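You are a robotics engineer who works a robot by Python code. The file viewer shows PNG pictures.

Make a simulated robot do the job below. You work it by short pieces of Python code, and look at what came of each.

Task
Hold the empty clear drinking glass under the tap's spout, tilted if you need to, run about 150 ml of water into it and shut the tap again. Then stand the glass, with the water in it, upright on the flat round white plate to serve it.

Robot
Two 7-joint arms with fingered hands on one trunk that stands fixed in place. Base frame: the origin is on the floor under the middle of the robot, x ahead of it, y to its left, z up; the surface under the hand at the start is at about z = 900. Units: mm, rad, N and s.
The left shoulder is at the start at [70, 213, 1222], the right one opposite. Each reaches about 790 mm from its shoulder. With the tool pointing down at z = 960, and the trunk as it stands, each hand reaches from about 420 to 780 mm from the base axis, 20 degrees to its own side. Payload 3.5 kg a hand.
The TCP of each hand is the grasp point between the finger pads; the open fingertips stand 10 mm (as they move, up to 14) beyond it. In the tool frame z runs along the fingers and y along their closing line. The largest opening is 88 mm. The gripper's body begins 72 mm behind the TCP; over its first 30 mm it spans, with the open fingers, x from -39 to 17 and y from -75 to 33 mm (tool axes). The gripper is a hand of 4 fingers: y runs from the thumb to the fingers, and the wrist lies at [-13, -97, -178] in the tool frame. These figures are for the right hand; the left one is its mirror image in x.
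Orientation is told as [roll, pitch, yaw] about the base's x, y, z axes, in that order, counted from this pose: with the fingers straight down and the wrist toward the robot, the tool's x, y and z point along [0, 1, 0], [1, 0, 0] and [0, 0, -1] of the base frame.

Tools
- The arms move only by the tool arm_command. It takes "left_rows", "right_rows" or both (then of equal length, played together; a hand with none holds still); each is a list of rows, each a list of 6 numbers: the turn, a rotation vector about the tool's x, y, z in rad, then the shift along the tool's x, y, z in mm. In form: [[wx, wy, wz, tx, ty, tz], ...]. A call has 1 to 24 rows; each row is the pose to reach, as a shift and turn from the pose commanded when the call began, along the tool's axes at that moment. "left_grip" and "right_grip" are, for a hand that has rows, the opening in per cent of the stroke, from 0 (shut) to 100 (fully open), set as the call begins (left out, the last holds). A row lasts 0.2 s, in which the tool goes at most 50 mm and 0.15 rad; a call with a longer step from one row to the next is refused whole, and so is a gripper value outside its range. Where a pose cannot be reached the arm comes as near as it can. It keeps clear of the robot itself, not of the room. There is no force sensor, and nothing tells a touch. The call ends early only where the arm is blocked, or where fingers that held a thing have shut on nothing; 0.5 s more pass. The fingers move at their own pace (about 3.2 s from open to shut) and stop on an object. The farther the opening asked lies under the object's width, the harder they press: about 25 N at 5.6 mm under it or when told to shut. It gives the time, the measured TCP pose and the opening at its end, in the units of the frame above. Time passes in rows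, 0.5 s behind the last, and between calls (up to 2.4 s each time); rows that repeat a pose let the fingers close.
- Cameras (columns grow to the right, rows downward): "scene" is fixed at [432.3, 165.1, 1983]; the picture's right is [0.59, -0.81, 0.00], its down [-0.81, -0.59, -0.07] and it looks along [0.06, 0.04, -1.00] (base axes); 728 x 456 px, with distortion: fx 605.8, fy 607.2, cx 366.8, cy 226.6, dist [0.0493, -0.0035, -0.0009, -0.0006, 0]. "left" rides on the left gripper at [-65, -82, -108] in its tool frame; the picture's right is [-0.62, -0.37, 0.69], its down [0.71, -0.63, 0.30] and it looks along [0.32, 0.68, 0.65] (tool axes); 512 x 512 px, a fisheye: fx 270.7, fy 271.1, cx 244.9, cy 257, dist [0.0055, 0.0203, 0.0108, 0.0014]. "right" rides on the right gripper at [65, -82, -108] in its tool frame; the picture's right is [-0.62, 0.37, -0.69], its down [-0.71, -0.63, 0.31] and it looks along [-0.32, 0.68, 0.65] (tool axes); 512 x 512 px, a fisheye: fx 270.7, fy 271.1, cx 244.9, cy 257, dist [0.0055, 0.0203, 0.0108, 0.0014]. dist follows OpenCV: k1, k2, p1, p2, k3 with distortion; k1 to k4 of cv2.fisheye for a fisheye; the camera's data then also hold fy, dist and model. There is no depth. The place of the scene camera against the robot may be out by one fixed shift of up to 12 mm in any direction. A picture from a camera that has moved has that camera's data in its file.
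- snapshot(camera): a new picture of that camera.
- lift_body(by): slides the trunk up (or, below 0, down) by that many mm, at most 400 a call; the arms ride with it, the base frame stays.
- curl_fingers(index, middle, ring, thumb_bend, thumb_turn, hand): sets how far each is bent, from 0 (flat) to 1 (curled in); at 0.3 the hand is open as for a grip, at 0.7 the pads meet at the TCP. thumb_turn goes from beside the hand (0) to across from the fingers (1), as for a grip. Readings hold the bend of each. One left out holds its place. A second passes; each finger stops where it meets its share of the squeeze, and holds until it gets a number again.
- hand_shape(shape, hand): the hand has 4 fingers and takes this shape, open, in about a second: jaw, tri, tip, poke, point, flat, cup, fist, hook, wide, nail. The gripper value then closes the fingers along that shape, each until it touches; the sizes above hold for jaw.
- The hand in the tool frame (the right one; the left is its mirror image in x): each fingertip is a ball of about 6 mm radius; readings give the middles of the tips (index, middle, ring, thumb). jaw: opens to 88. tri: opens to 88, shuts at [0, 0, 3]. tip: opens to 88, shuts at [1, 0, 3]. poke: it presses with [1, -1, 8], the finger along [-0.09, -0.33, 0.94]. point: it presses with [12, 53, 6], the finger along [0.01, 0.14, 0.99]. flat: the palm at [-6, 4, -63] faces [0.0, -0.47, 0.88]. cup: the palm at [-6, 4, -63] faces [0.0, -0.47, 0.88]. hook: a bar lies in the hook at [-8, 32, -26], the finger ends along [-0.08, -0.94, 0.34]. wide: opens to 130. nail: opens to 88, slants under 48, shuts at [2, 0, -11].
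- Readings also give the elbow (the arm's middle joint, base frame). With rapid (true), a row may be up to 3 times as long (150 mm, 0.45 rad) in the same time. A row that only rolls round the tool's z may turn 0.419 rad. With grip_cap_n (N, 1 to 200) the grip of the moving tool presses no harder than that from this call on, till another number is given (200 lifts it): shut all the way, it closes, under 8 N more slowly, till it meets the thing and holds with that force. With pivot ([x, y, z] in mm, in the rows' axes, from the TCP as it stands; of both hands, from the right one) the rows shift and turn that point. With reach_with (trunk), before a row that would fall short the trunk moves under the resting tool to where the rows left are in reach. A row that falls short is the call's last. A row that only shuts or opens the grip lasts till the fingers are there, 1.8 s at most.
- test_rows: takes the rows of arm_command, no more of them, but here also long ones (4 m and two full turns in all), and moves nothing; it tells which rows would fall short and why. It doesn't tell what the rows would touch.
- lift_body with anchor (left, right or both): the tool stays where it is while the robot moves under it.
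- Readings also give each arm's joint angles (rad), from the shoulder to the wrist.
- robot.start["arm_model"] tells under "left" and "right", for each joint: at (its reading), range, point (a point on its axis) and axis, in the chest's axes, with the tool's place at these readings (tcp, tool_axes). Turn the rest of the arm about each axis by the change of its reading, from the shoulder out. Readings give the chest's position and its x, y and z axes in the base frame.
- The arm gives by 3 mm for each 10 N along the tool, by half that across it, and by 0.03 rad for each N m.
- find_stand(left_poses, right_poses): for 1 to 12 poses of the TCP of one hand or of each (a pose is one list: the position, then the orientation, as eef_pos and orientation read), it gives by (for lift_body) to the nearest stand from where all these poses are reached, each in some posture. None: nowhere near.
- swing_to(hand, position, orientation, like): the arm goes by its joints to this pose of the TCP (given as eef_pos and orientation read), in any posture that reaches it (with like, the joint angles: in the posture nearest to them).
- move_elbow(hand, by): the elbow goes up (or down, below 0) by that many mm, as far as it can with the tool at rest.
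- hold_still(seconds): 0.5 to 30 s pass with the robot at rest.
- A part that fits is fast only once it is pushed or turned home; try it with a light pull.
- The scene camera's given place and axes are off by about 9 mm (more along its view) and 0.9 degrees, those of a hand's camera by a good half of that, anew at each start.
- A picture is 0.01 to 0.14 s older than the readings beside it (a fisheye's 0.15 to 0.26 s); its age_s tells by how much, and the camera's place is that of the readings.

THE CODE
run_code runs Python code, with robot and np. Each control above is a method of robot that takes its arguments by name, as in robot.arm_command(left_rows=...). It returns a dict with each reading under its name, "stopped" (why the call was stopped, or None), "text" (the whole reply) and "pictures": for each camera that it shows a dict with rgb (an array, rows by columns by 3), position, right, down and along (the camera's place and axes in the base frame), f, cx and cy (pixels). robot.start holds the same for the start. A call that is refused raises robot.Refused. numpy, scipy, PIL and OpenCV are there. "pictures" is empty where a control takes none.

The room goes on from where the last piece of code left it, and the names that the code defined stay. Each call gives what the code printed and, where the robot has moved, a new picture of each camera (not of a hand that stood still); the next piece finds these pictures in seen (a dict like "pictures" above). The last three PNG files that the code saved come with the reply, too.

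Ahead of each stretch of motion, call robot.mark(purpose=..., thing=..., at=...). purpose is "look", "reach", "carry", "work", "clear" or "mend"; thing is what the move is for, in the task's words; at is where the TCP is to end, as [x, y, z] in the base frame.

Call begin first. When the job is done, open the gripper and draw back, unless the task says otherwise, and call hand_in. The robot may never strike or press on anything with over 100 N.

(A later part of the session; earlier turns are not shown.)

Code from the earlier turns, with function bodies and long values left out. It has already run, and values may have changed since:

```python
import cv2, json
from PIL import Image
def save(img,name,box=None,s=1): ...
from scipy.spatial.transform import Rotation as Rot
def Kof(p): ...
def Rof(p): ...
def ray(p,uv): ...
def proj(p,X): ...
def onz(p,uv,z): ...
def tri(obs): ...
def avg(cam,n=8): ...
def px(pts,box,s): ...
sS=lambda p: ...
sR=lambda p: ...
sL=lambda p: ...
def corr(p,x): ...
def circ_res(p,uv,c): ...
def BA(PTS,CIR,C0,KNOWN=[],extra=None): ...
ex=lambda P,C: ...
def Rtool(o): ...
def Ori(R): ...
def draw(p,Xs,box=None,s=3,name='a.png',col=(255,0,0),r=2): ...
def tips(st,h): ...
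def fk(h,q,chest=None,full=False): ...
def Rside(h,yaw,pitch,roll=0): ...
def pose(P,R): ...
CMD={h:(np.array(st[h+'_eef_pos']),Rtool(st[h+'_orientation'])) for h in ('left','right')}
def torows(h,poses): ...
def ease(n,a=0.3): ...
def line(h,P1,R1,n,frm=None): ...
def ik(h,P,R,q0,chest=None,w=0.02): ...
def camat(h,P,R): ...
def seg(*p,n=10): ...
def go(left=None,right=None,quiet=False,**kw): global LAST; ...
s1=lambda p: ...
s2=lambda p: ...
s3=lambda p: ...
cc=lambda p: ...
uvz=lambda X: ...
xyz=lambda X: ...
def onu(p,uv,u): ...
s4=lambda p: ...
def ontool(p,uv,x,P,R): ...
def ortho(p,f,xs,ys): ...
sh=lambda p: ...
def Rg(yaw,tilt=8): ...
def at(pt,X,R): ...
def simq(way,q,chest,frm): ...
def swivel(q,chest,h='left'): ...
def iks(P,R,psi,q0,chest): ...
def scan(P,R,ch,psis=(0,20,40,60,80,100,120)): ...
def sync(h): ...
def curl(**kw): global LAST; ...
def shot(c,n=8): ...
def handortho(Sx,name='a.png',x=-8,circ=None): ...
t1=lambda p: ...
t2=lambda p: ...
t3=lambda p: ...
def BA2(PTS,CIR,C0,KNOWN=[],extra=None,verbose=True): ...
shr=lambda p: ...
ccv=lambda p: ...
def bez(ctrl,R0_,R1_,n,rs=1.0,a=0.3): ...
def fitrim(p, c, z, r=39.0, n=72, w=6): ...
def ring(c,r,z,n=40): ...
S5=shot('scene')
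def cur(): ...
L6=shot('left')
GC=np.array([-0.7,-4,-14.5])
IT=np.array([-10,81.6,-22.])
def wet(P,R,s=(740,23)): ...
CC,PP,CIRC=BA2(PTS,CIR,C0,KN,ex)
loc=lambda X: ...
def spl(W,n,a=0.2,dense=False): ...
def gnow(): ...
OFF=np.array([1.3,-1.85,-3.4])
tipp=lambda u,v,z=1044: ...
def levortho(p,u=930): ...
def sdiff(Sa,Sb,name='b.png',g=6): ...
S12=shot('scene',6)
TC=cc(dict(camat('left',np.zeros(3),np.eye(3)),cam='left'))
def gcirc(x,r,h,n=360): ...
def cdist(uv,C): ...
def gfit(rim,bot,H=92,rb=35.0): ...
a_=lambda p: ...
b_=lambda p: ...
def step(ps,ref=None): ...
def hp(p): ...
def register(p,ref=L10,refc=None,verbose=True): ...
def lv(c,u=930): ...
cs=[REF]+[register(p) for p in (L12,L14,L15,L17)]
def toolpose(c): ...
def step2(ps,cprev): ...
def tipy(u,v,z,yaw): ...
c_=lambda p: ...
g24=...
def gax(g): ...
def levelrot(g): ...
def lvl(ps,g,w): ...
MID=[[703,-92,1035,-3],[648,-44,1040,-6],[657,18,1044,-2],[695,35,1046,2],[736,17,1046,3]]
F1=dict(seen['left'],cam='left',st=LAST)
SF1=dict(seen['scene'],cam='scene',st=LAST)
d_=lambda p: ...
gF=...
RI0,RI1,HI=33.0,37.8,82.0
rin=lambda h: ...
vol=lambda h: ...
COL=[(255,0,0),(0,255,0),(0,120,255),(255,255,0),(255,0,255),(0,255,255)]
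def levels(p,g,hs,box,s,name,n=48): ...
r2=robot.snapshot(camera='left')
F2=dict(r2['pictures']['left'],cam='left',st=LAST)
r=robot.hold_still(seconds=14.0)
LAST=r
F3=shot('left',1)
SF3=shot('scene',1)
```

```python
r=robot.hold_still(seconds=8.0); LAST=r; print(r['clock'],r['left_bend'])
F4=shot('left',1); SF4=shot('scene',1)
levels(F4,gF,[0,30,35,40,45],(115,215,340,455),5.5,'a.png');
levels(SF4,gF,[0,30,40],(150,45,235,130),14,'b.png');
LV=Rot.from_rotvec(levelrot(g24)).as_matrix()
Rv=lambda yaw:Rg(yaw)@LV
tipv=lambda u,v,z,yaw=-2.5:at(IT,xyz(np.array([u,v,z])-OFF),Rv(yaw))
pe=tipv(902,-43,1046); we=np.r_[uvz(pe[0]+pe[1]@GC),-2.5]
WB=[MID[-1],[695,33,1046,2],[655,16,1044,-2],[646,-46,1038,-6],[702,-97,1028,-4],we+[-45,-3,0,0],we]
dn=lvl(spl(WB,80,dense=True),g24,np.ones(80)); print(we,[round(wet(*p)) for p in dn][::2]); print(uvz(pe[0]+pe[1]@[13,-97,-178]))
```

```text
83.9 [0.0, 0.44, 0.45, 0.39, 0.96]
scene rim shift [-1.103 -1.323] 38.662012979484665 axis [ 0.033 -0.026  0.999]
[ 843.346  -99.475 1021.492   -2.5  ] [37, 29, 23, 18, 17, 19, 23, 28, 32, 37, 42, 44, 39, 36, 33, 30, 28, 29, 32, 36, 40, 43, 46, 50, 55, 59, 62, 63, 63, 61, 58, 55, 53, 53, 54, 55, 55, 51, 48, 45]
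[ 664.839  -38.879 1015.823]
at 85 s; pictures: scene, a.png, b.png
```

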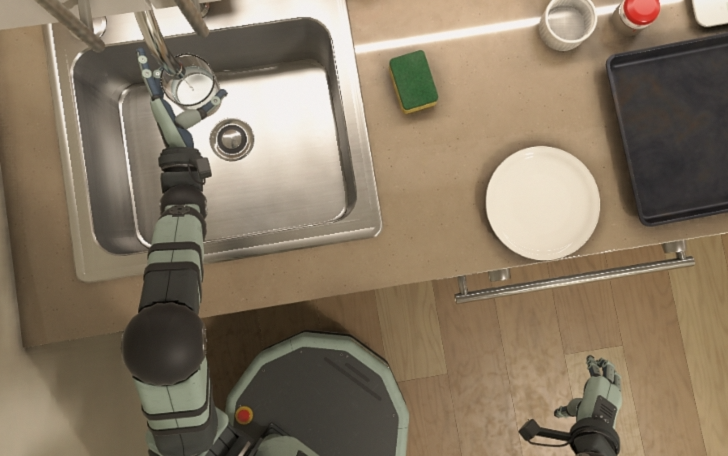

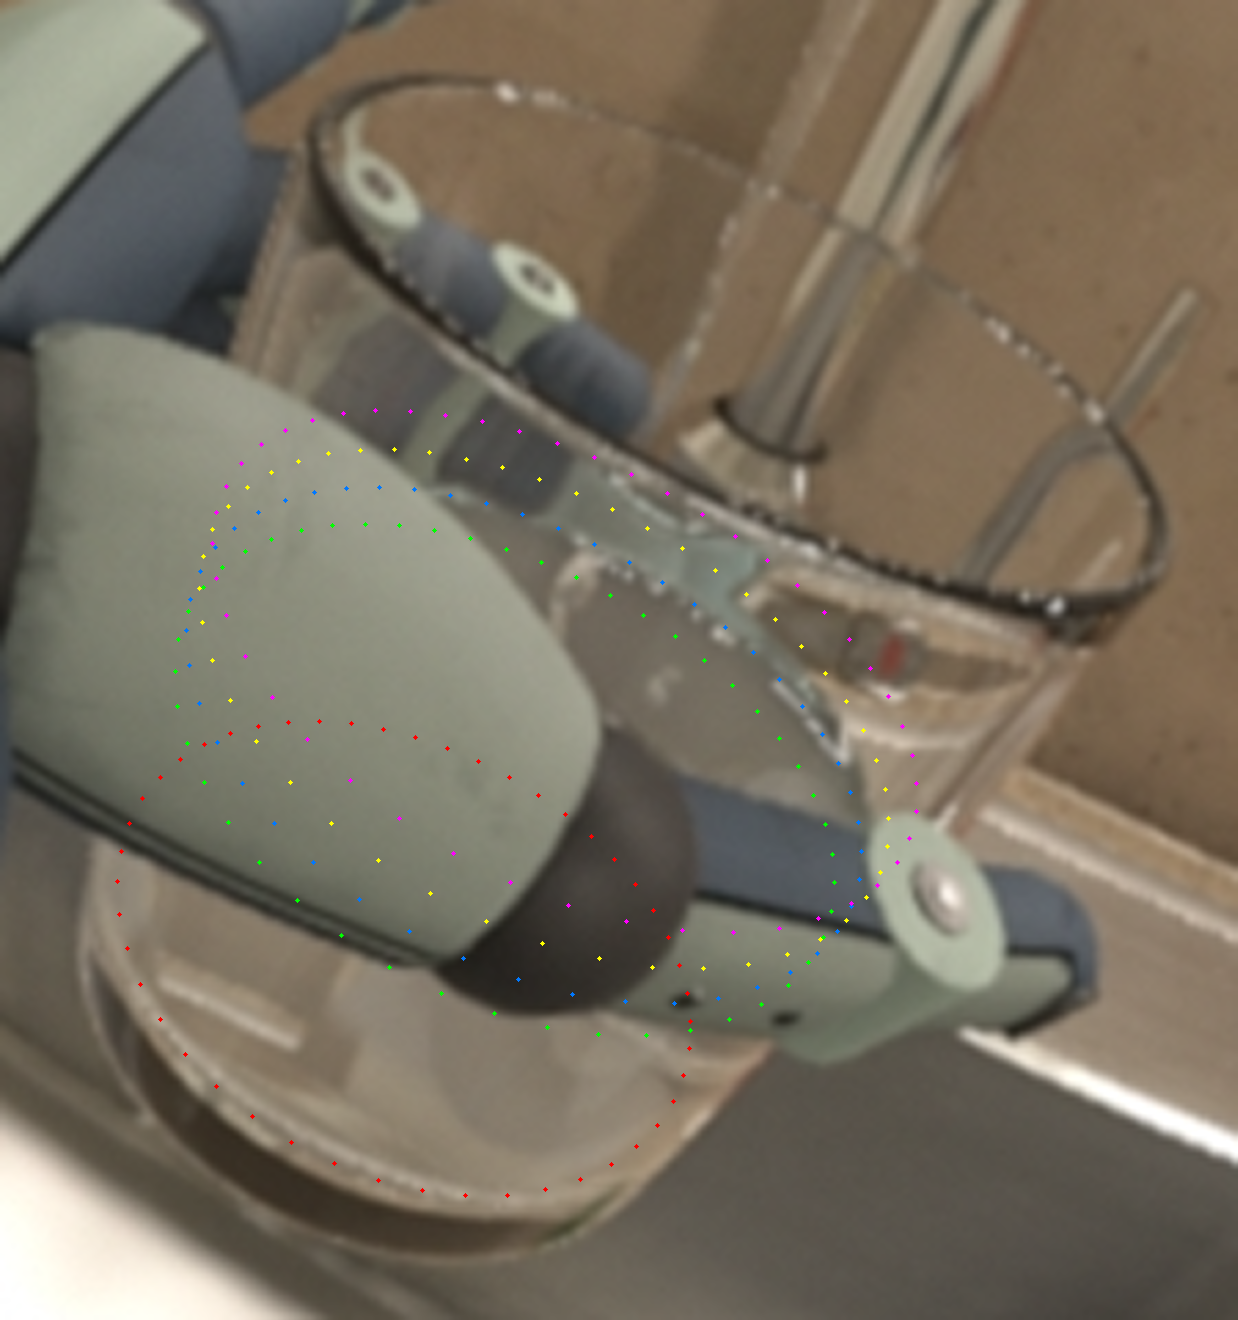

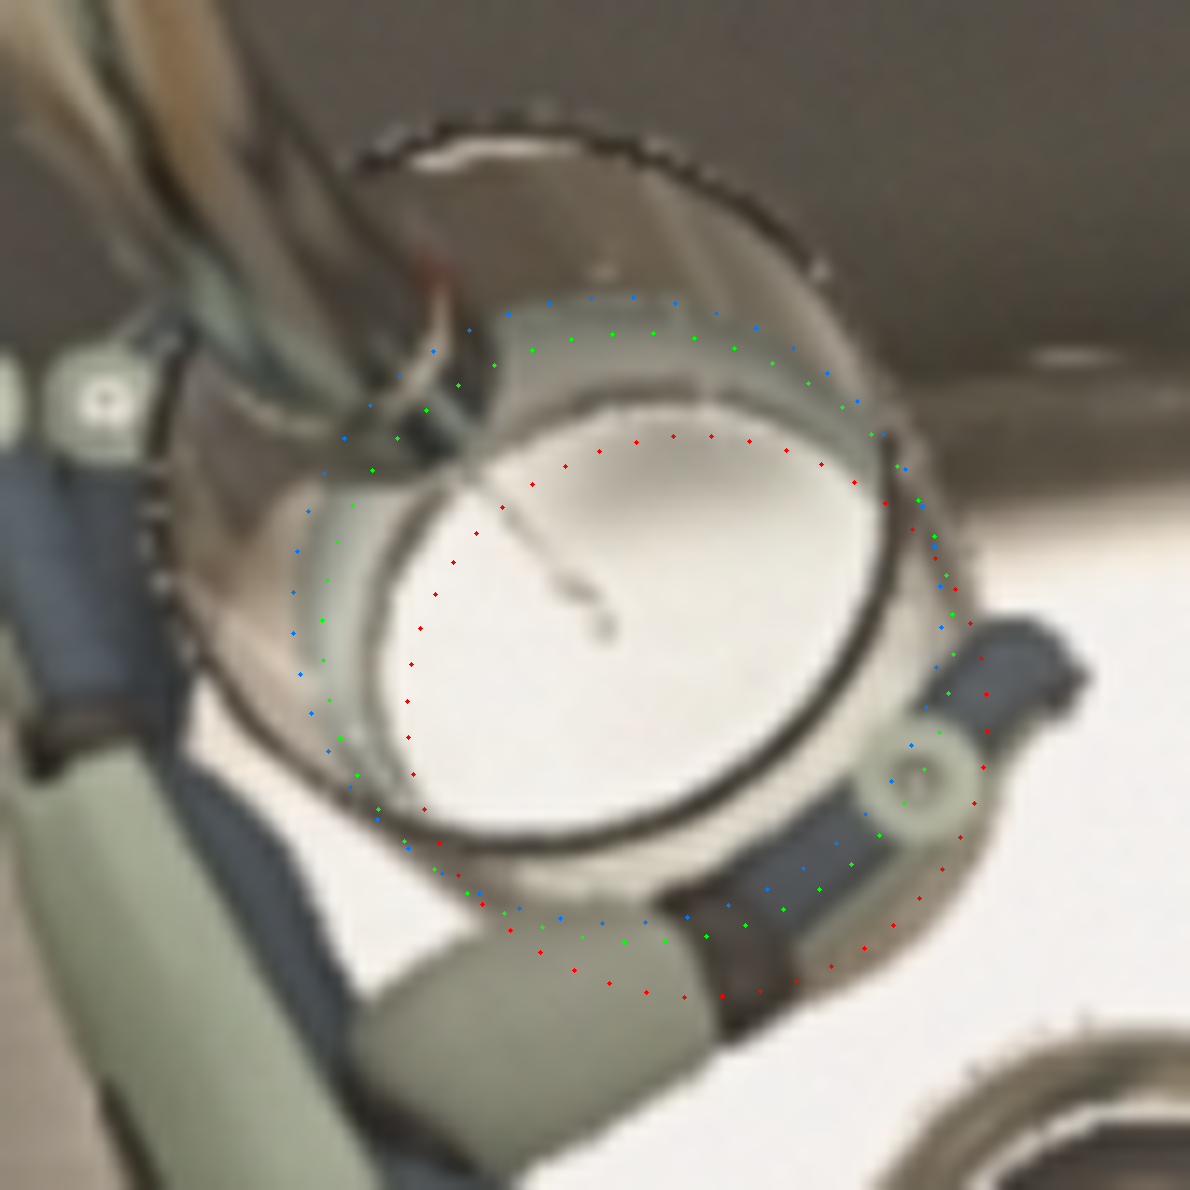

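```python
ps=lvl(spl(WB,15,0.25),g24,np.ones(15))
r=robot.hold_still(seconds=1.0); LAST=r; print(r['clock'])
robot.mark(purpose='reach',thing="tap's lever",at=[float(v) for v in ps[-1][0]])
r=go(left=ps); P,R=cur(); print(r['left_bend'],r['left_fingertips'],'tip',uvz(P+R@np.array(r['left_fingertips'][0])))
F5=shot('left',2); c25=register(F5); Pt_,Rt_=toolpose(c25); print('true tip',uvz(Pt_+Rt_@np.array(r['left_fingertips'][0])),uvz(Pt_+Rt_@IT))
Image.fromarray(cv2.resize(np.vstack([lv(cs[0]),lv(c25),lv(c25,923)]),None,fx=1.4,fy=1.4)).save('a.png')
draw(cc(F5),tips(LAST,'left'),(105,170,345,460),4.5,'b.png')
```

```text
88.8
left t 93.1 pos [677.1, 535.4, 1017.6] err [ 1.4 -1.1 -1.7] [-0.005 -0.    -0.009] gap 114.2 q [2.236, 0.216, -0.497, 1.431, 0.159, 0.712, 1.679] elbow [310.0, 290.2, 1190.6] chest [4.0, 1.2, 1032.2]
[0.0, 0.44, 0.45, 0.39, 0.96] [[-10.1, 80.4, -19.5], [11.9, 35.0, 5.3], [24.3, 32.4, 1.9], [-2.2, -46.6, 2.0]] tip [ 902.355  -45.852 1046.753]
79 0.05 [ 0.729  0.307  0.175 -0.002  0.003  0.   ]
true tip [ 902.981  -47.004 1044.545] [ 902.202  -44.4   1045.106]
at 94 s; pictures: scene, left, a.png, b.png
```

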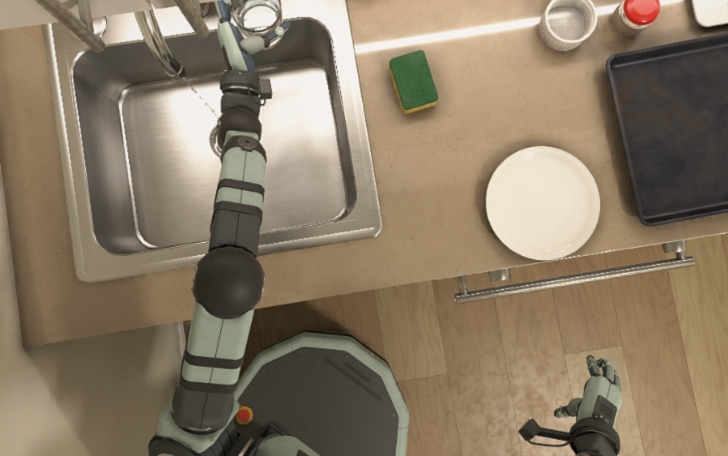

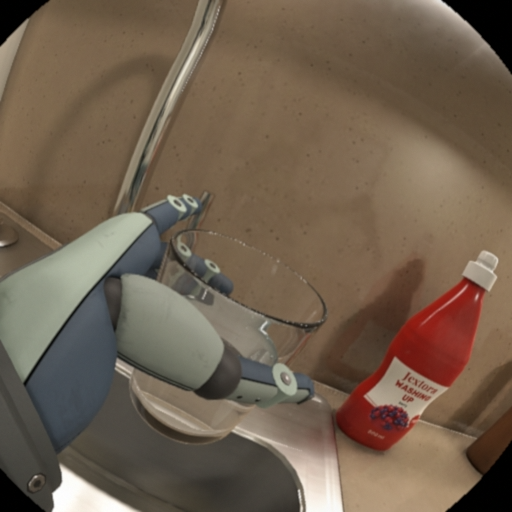

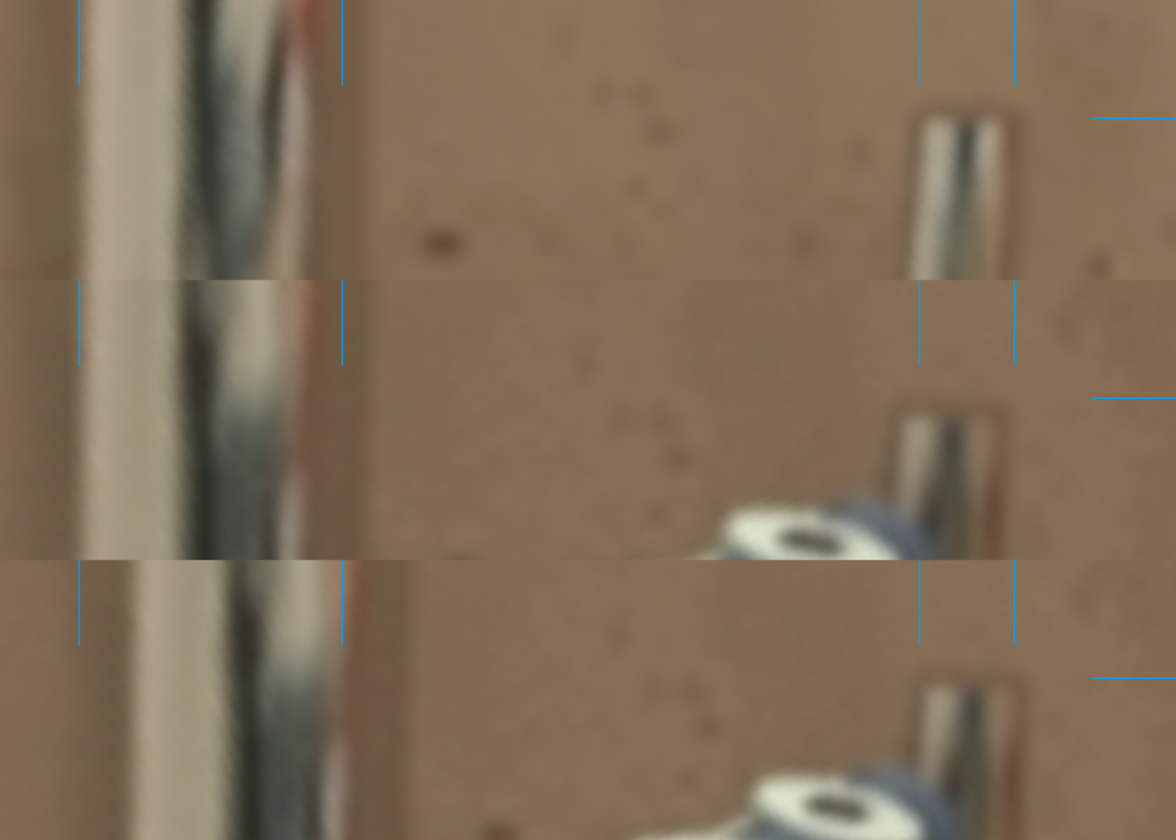

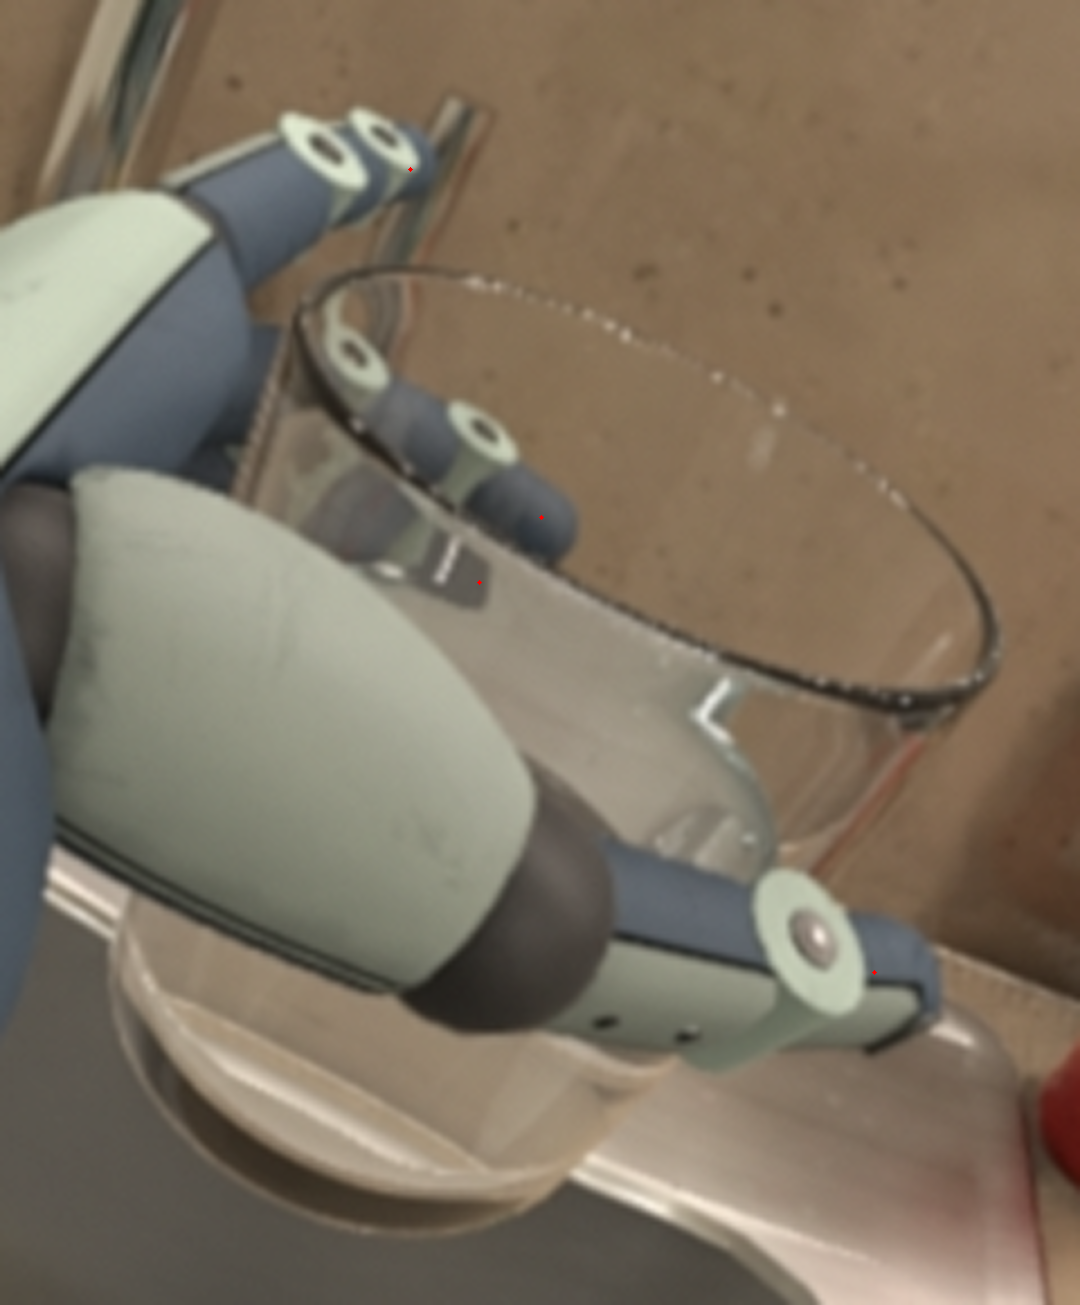

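```python
ps=[tipv(u,-43,1046) for u in (908,914,919,922.5,925)]
robot.mark(purpose='work',thing="tap's lever",at=[float(v) for v in ps[-1][0]])
r=go(left=ps); P,R=cur(); print(r['left_bend'],r['left_fingertips'],'tip',uvz(P+R@np.array(r['left_fingertips'][0])))
F6=shot('left',2); S26=shot('scene',2); c26=register(F6); Pt_,Rt_=toolpose(c26); print('true tip',uvz(Pt_+Rt_@np.array(r['left_fingertips'][0])),'dev',uvz(Pt_-CMD['left'][0]),uvz(Rot.from_matrix(Rt_@CMD['left'][1].T).as_rotvec()))
Image.fromarray(cv2.resize(np.vstack([lv(cs[0]),lv(c26),lv(cs[1])]),None,fx=1.4,fy=1.4)).save('a.png')
draw(cc(F6),tips(LAST,'left'),(105,170,345,460),4.5,'c.png'); sdiff(S12,S26)
```

```text
left t 96.0 pos [690.3, 549.9, 1017.2] err [-1.5 -3.1 -2.1] [-0.002 -0.     0.002] gap 105.9 q [2.183, 0.251, -0.492, 1.311, 0.152, 0.653, 1.669] elbow [315.3, 298.2, 1176.1] chest [3.8, -0.6, 1031.2]
[0.0, 0.41, 0.43, 0.55, 0.93] [[-10.2, 80.5, -20.9], [12.3, 37.5, 5.4], [26.1, 35.1, 1.8], [-8.4, -37.6, 1.5]] tip [ 920.307  -43.646 1046.927]
79 0.06 [ 1.142  2.634  1.543 -0.001  0.001  0.002]
true tip [ 921.579  -45.569 1045.395] dev [-2.142 -2.897 -3.588] [-0.001  0.003 -0.   ]
at 96 s; pictures: scene, left, a.png, c.png, b.png
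```

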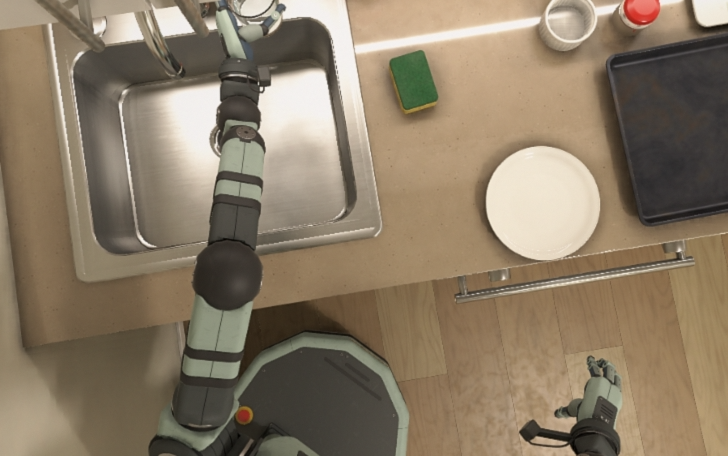

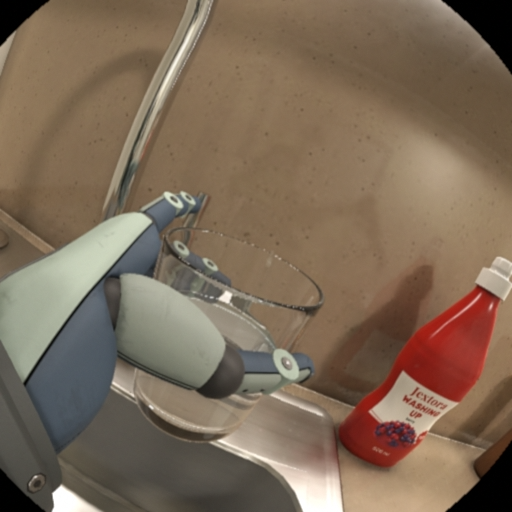

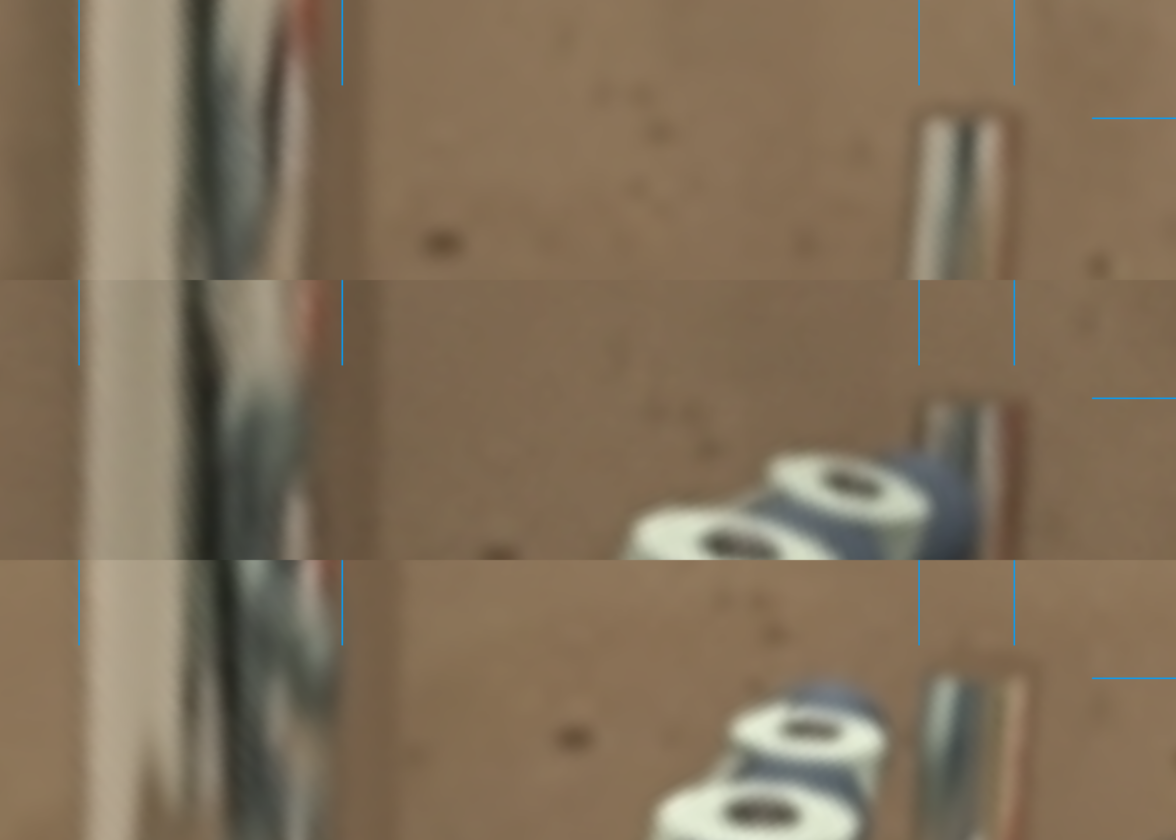

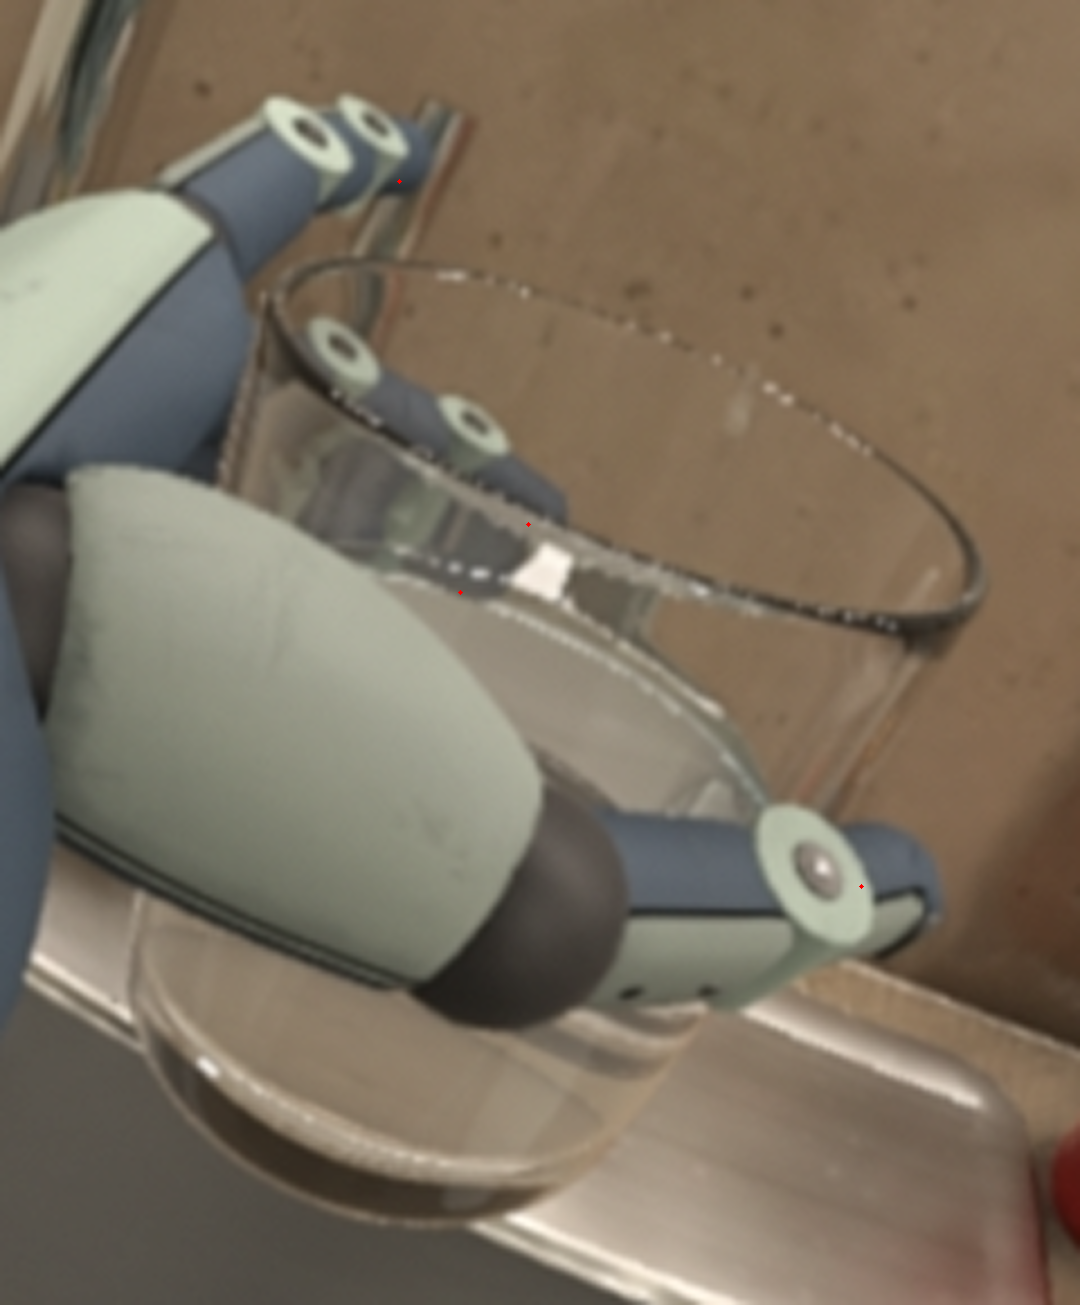

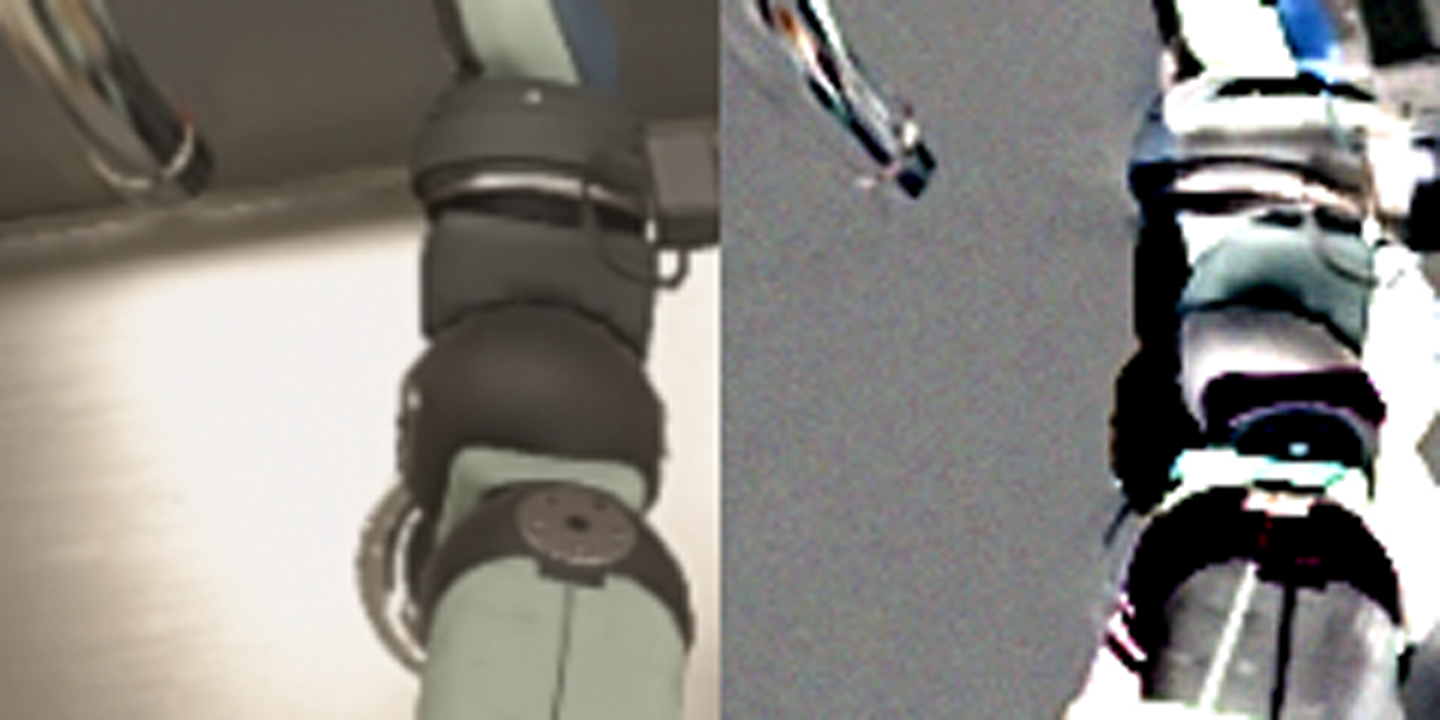

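```python
pe=tipv(912,-44,1046); we=np.r_[uvz(pe[0]+pe[1]@GC),-2.5]
PL=np.array([708.,-26.]); GC2=np.array([-3.5,-1,-16.5])
Rend=Rv(-52); gend=uvz(np.r_[PL,1003]+Rend@(GC-GC2))
WC=[we,[800,-140,1029,-7],[650,-320,1034,-27],[520,-475,1024,-46],np.r_[gend,-52]]
ps=lvl(spl(WC,20,0.3),g24,np.ones(20))
p0=[tipv(927,-43,1046),tipv(921,-43,1046)]
t=robot.test_rows(left_rows=torows('left',p0+ps))['text']; print(t)
print([round(np.linalg.norm(a[0]-b[0])) for a,b in zip((p0+ps)[:-1],(p0+ps)[1:])])
if 'every row' in t:
    robot.mark(purpose='carry',thing='glass with the water, to the flat round white plate',at=[float(v) for v in ps[-1][0]])
    r=go(left=p0+ps); print(r['left_bend'],r['left_fingertips'])
    F7=shot('left',4); S27=shot('scene',4); R27=shot('right',4)
    save(F7['rgb'],'a.png',(105,170,365,460),4.5); save(R27['rgb'],'b.png',(70,0,290,150),6)
    sdiff(S5,S27,'c.png')
```

```text
every row is in reach
left fingertips at the last pose, as now bent (base frame): [[767.0, 23.0, 1026.0], [751.0, -17.0, 992.0], [748.0, -12.0, 978.0], [689.0, -64.0, 996.0]]
[6, 11, 8, 16, 26, 34, 40, 42, 42, 42, 42, 42, 42, 42, 42, 40, 34, 26, 16, 8, 2]
left t 101.5 pos [718.3, -39.1, 996.0] err [-1.  -2.  -1.1] [ 0.001  0.001 -0.004] gap 115.1 q [2.197, -0.208, 0.339, 1.384, 0.15, 0.771, 1.253] elbow [320.0, 141.0, 1180.2] chest [5.2, -0.7, 1031.5]
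[0.0, 0.44, 0.46, 0.38, 0.95] [[-10.2, 80.5, -20.9], [11.7, 33.3, 5.1], [24.7, 32.2, 1.4], [-3.3, -47.6, 2.1]]
at 101 s; pictures: scene, left, a.png, b.png, c.png
```

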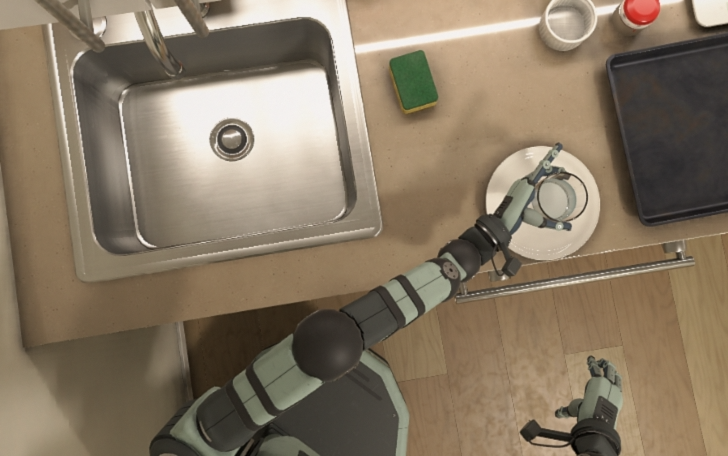

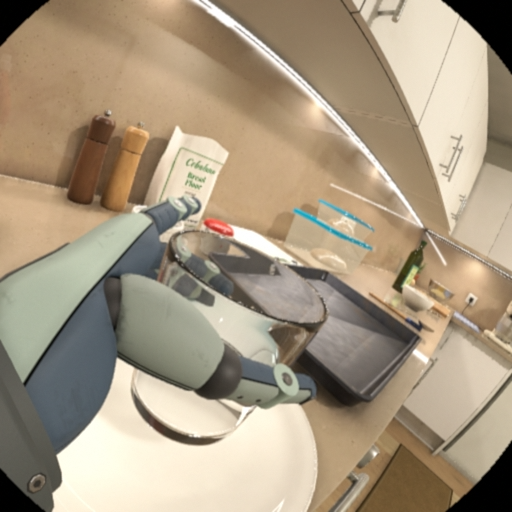

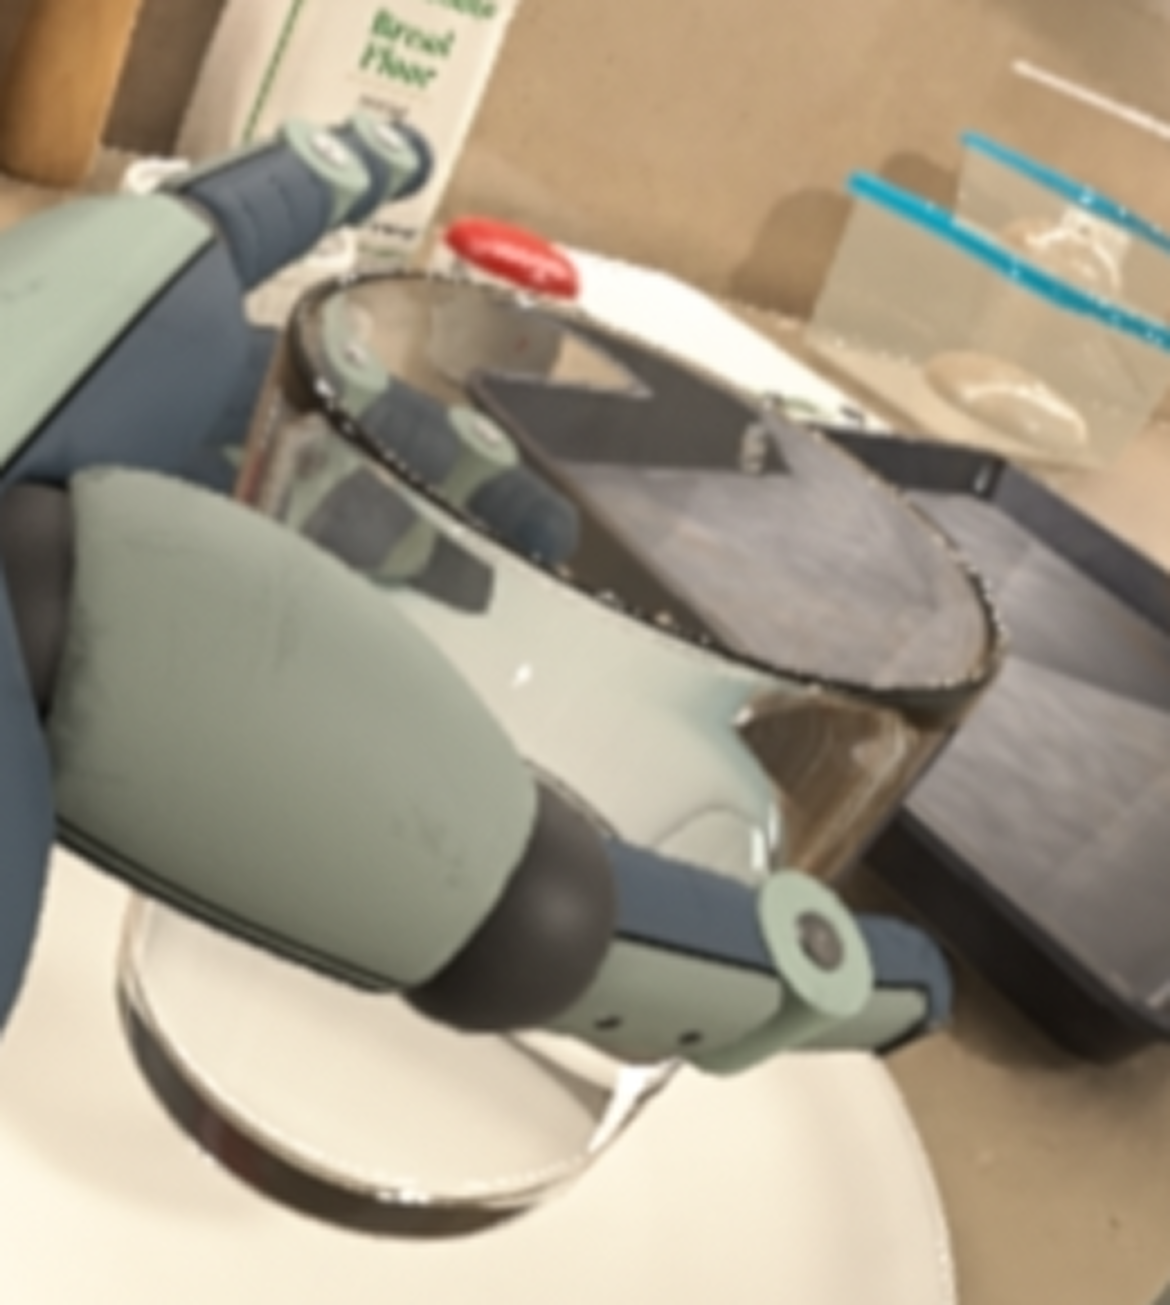

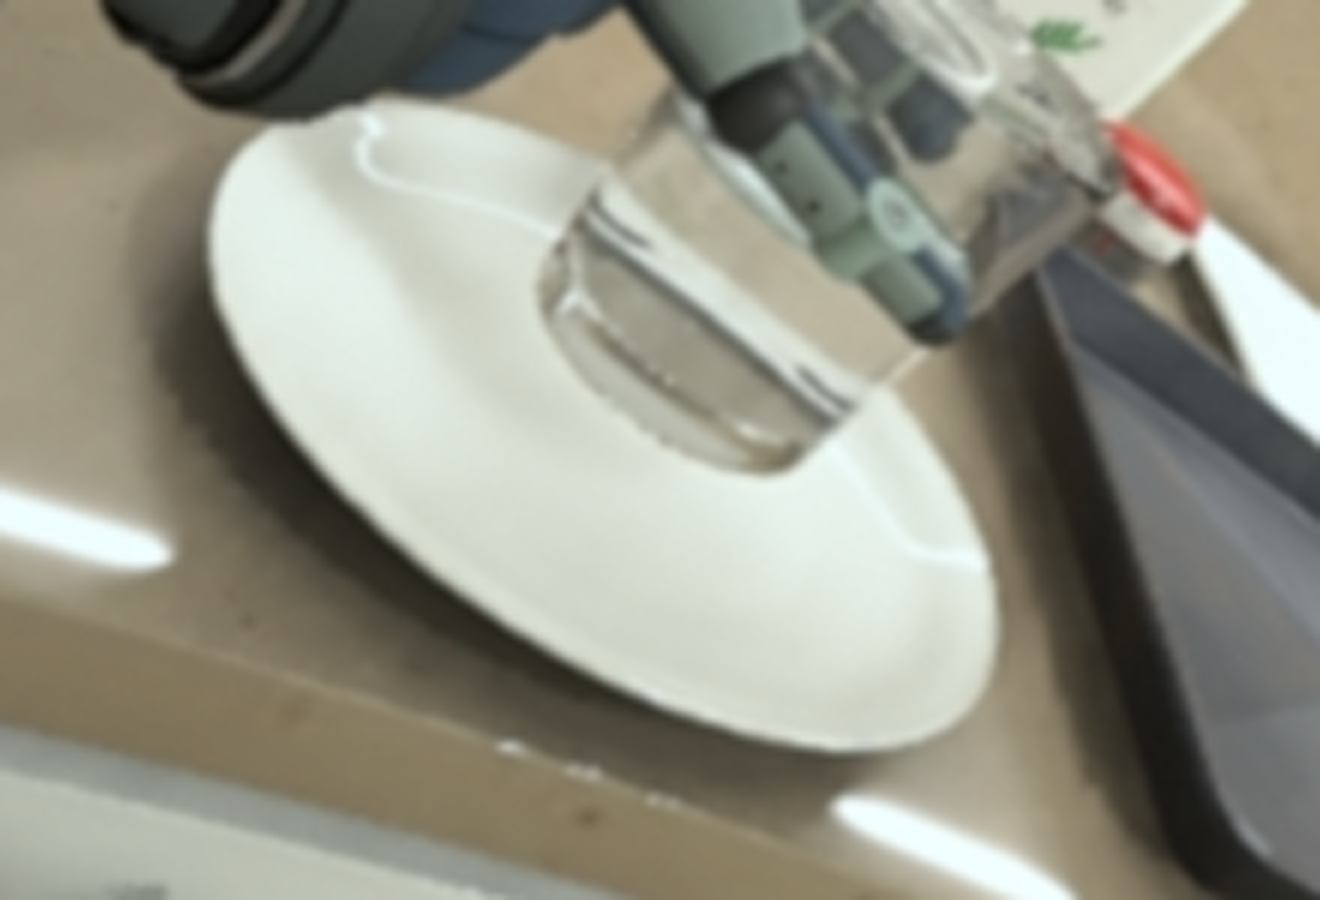

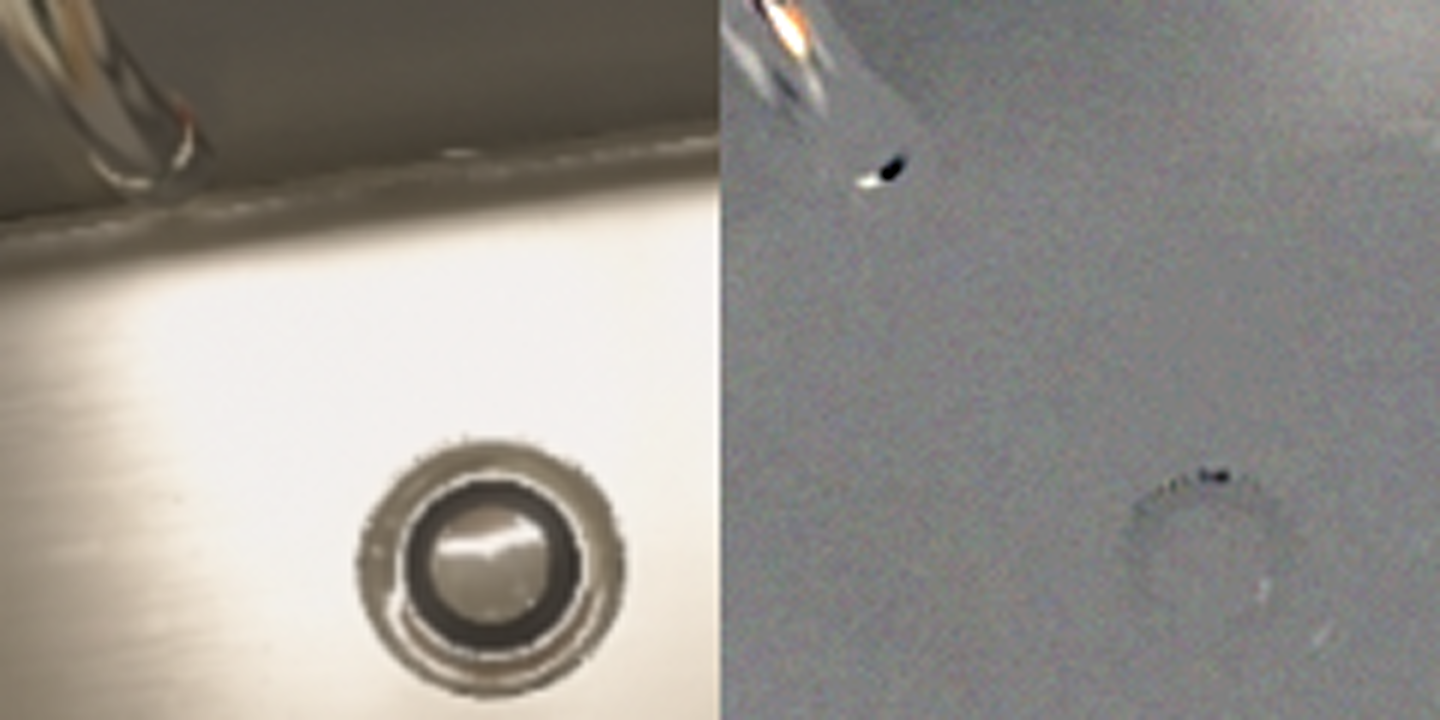

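```python
e_=lambda p:px(p,(100,130),4.5)
g6=gfit(e_([(450,411),(375,435),(340,500),(400,620),(490,705),(600,785),(740,862),(890,899),(975,860),(975,770),(905,665),(790,555),(650,470),(555,428)]),e_([(120,1080),(165,1195),(280,1290),(430,1327),(520,1295)]))
g7=gfit(d_([(400,266),(330,284),(300,325),(340,415),(470,517),(605,598),(760,668),(910,694),(990,655),(950,548),(860,467),(775,408),(637,340),(525,297)]),d_([(118,980),(165,1115),(280,1208),(420,1238),(520,1217)]))
def gworld(g,s):
    P,R=np.array(s['left_eef_pos']),Rtool(s['left_orientation']); a=R@gax(g); c=P+R@g[:3]; return c,a,c-92*a
print('standing',*gworld(g6,L6['st'])); print('now',*gworld(g7,LAST))
c,a,b=gworld(g7,LAST); print('scene rim',fitrim(cc(S27),c[:2],c[2],38.5,w=4))
P,R=cur()
draw(cc(R27),np.r_[P+gcirc(g7,38.8,0,40)@R.T,P+gcirc(g7,35,92,40)@R.T,ring(CIRC['plate'],99.6,920),ring(CIRC['plate'],80,907)],(70,0,290,150),6,'a.png')
draw(cc(F7),np.r_[ring(CIRC['plate'],99.6,920,80),ring(CIRC['plate'],80,907,80)],(40,330,360,512),4,'b.png')
print('wrist',P+R@[13,-97,-178],P+R@[13,-52,-118])
```

```text
rim c [-24.345   5.98  -17.817] axis [-0.989  0.057 -0.135] rms 0.7044478610354702 tilt vs nominal 0.5295278286160152
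rim c [-24.774   2.881 -20.319] axis [-0.97   0.191 -0.148] rms 0.5943934859201319 tilt vs nominal 7.796084810042009
standing [615.364 125.222 993.897] [-0.003  0.009  1.   ] [615.681 124.412 901.902]
now [ 706.379  -28.264 1023.846] [-0.002 -0.024  1.   ] [706.555 -26.093 931.872]
scene rim [705.014 -25.844  38.377]
wrist [532.402  42.718 992.863] [604.91   23.554 992.235]
at 101 s; pictures: a.png, b.png
```

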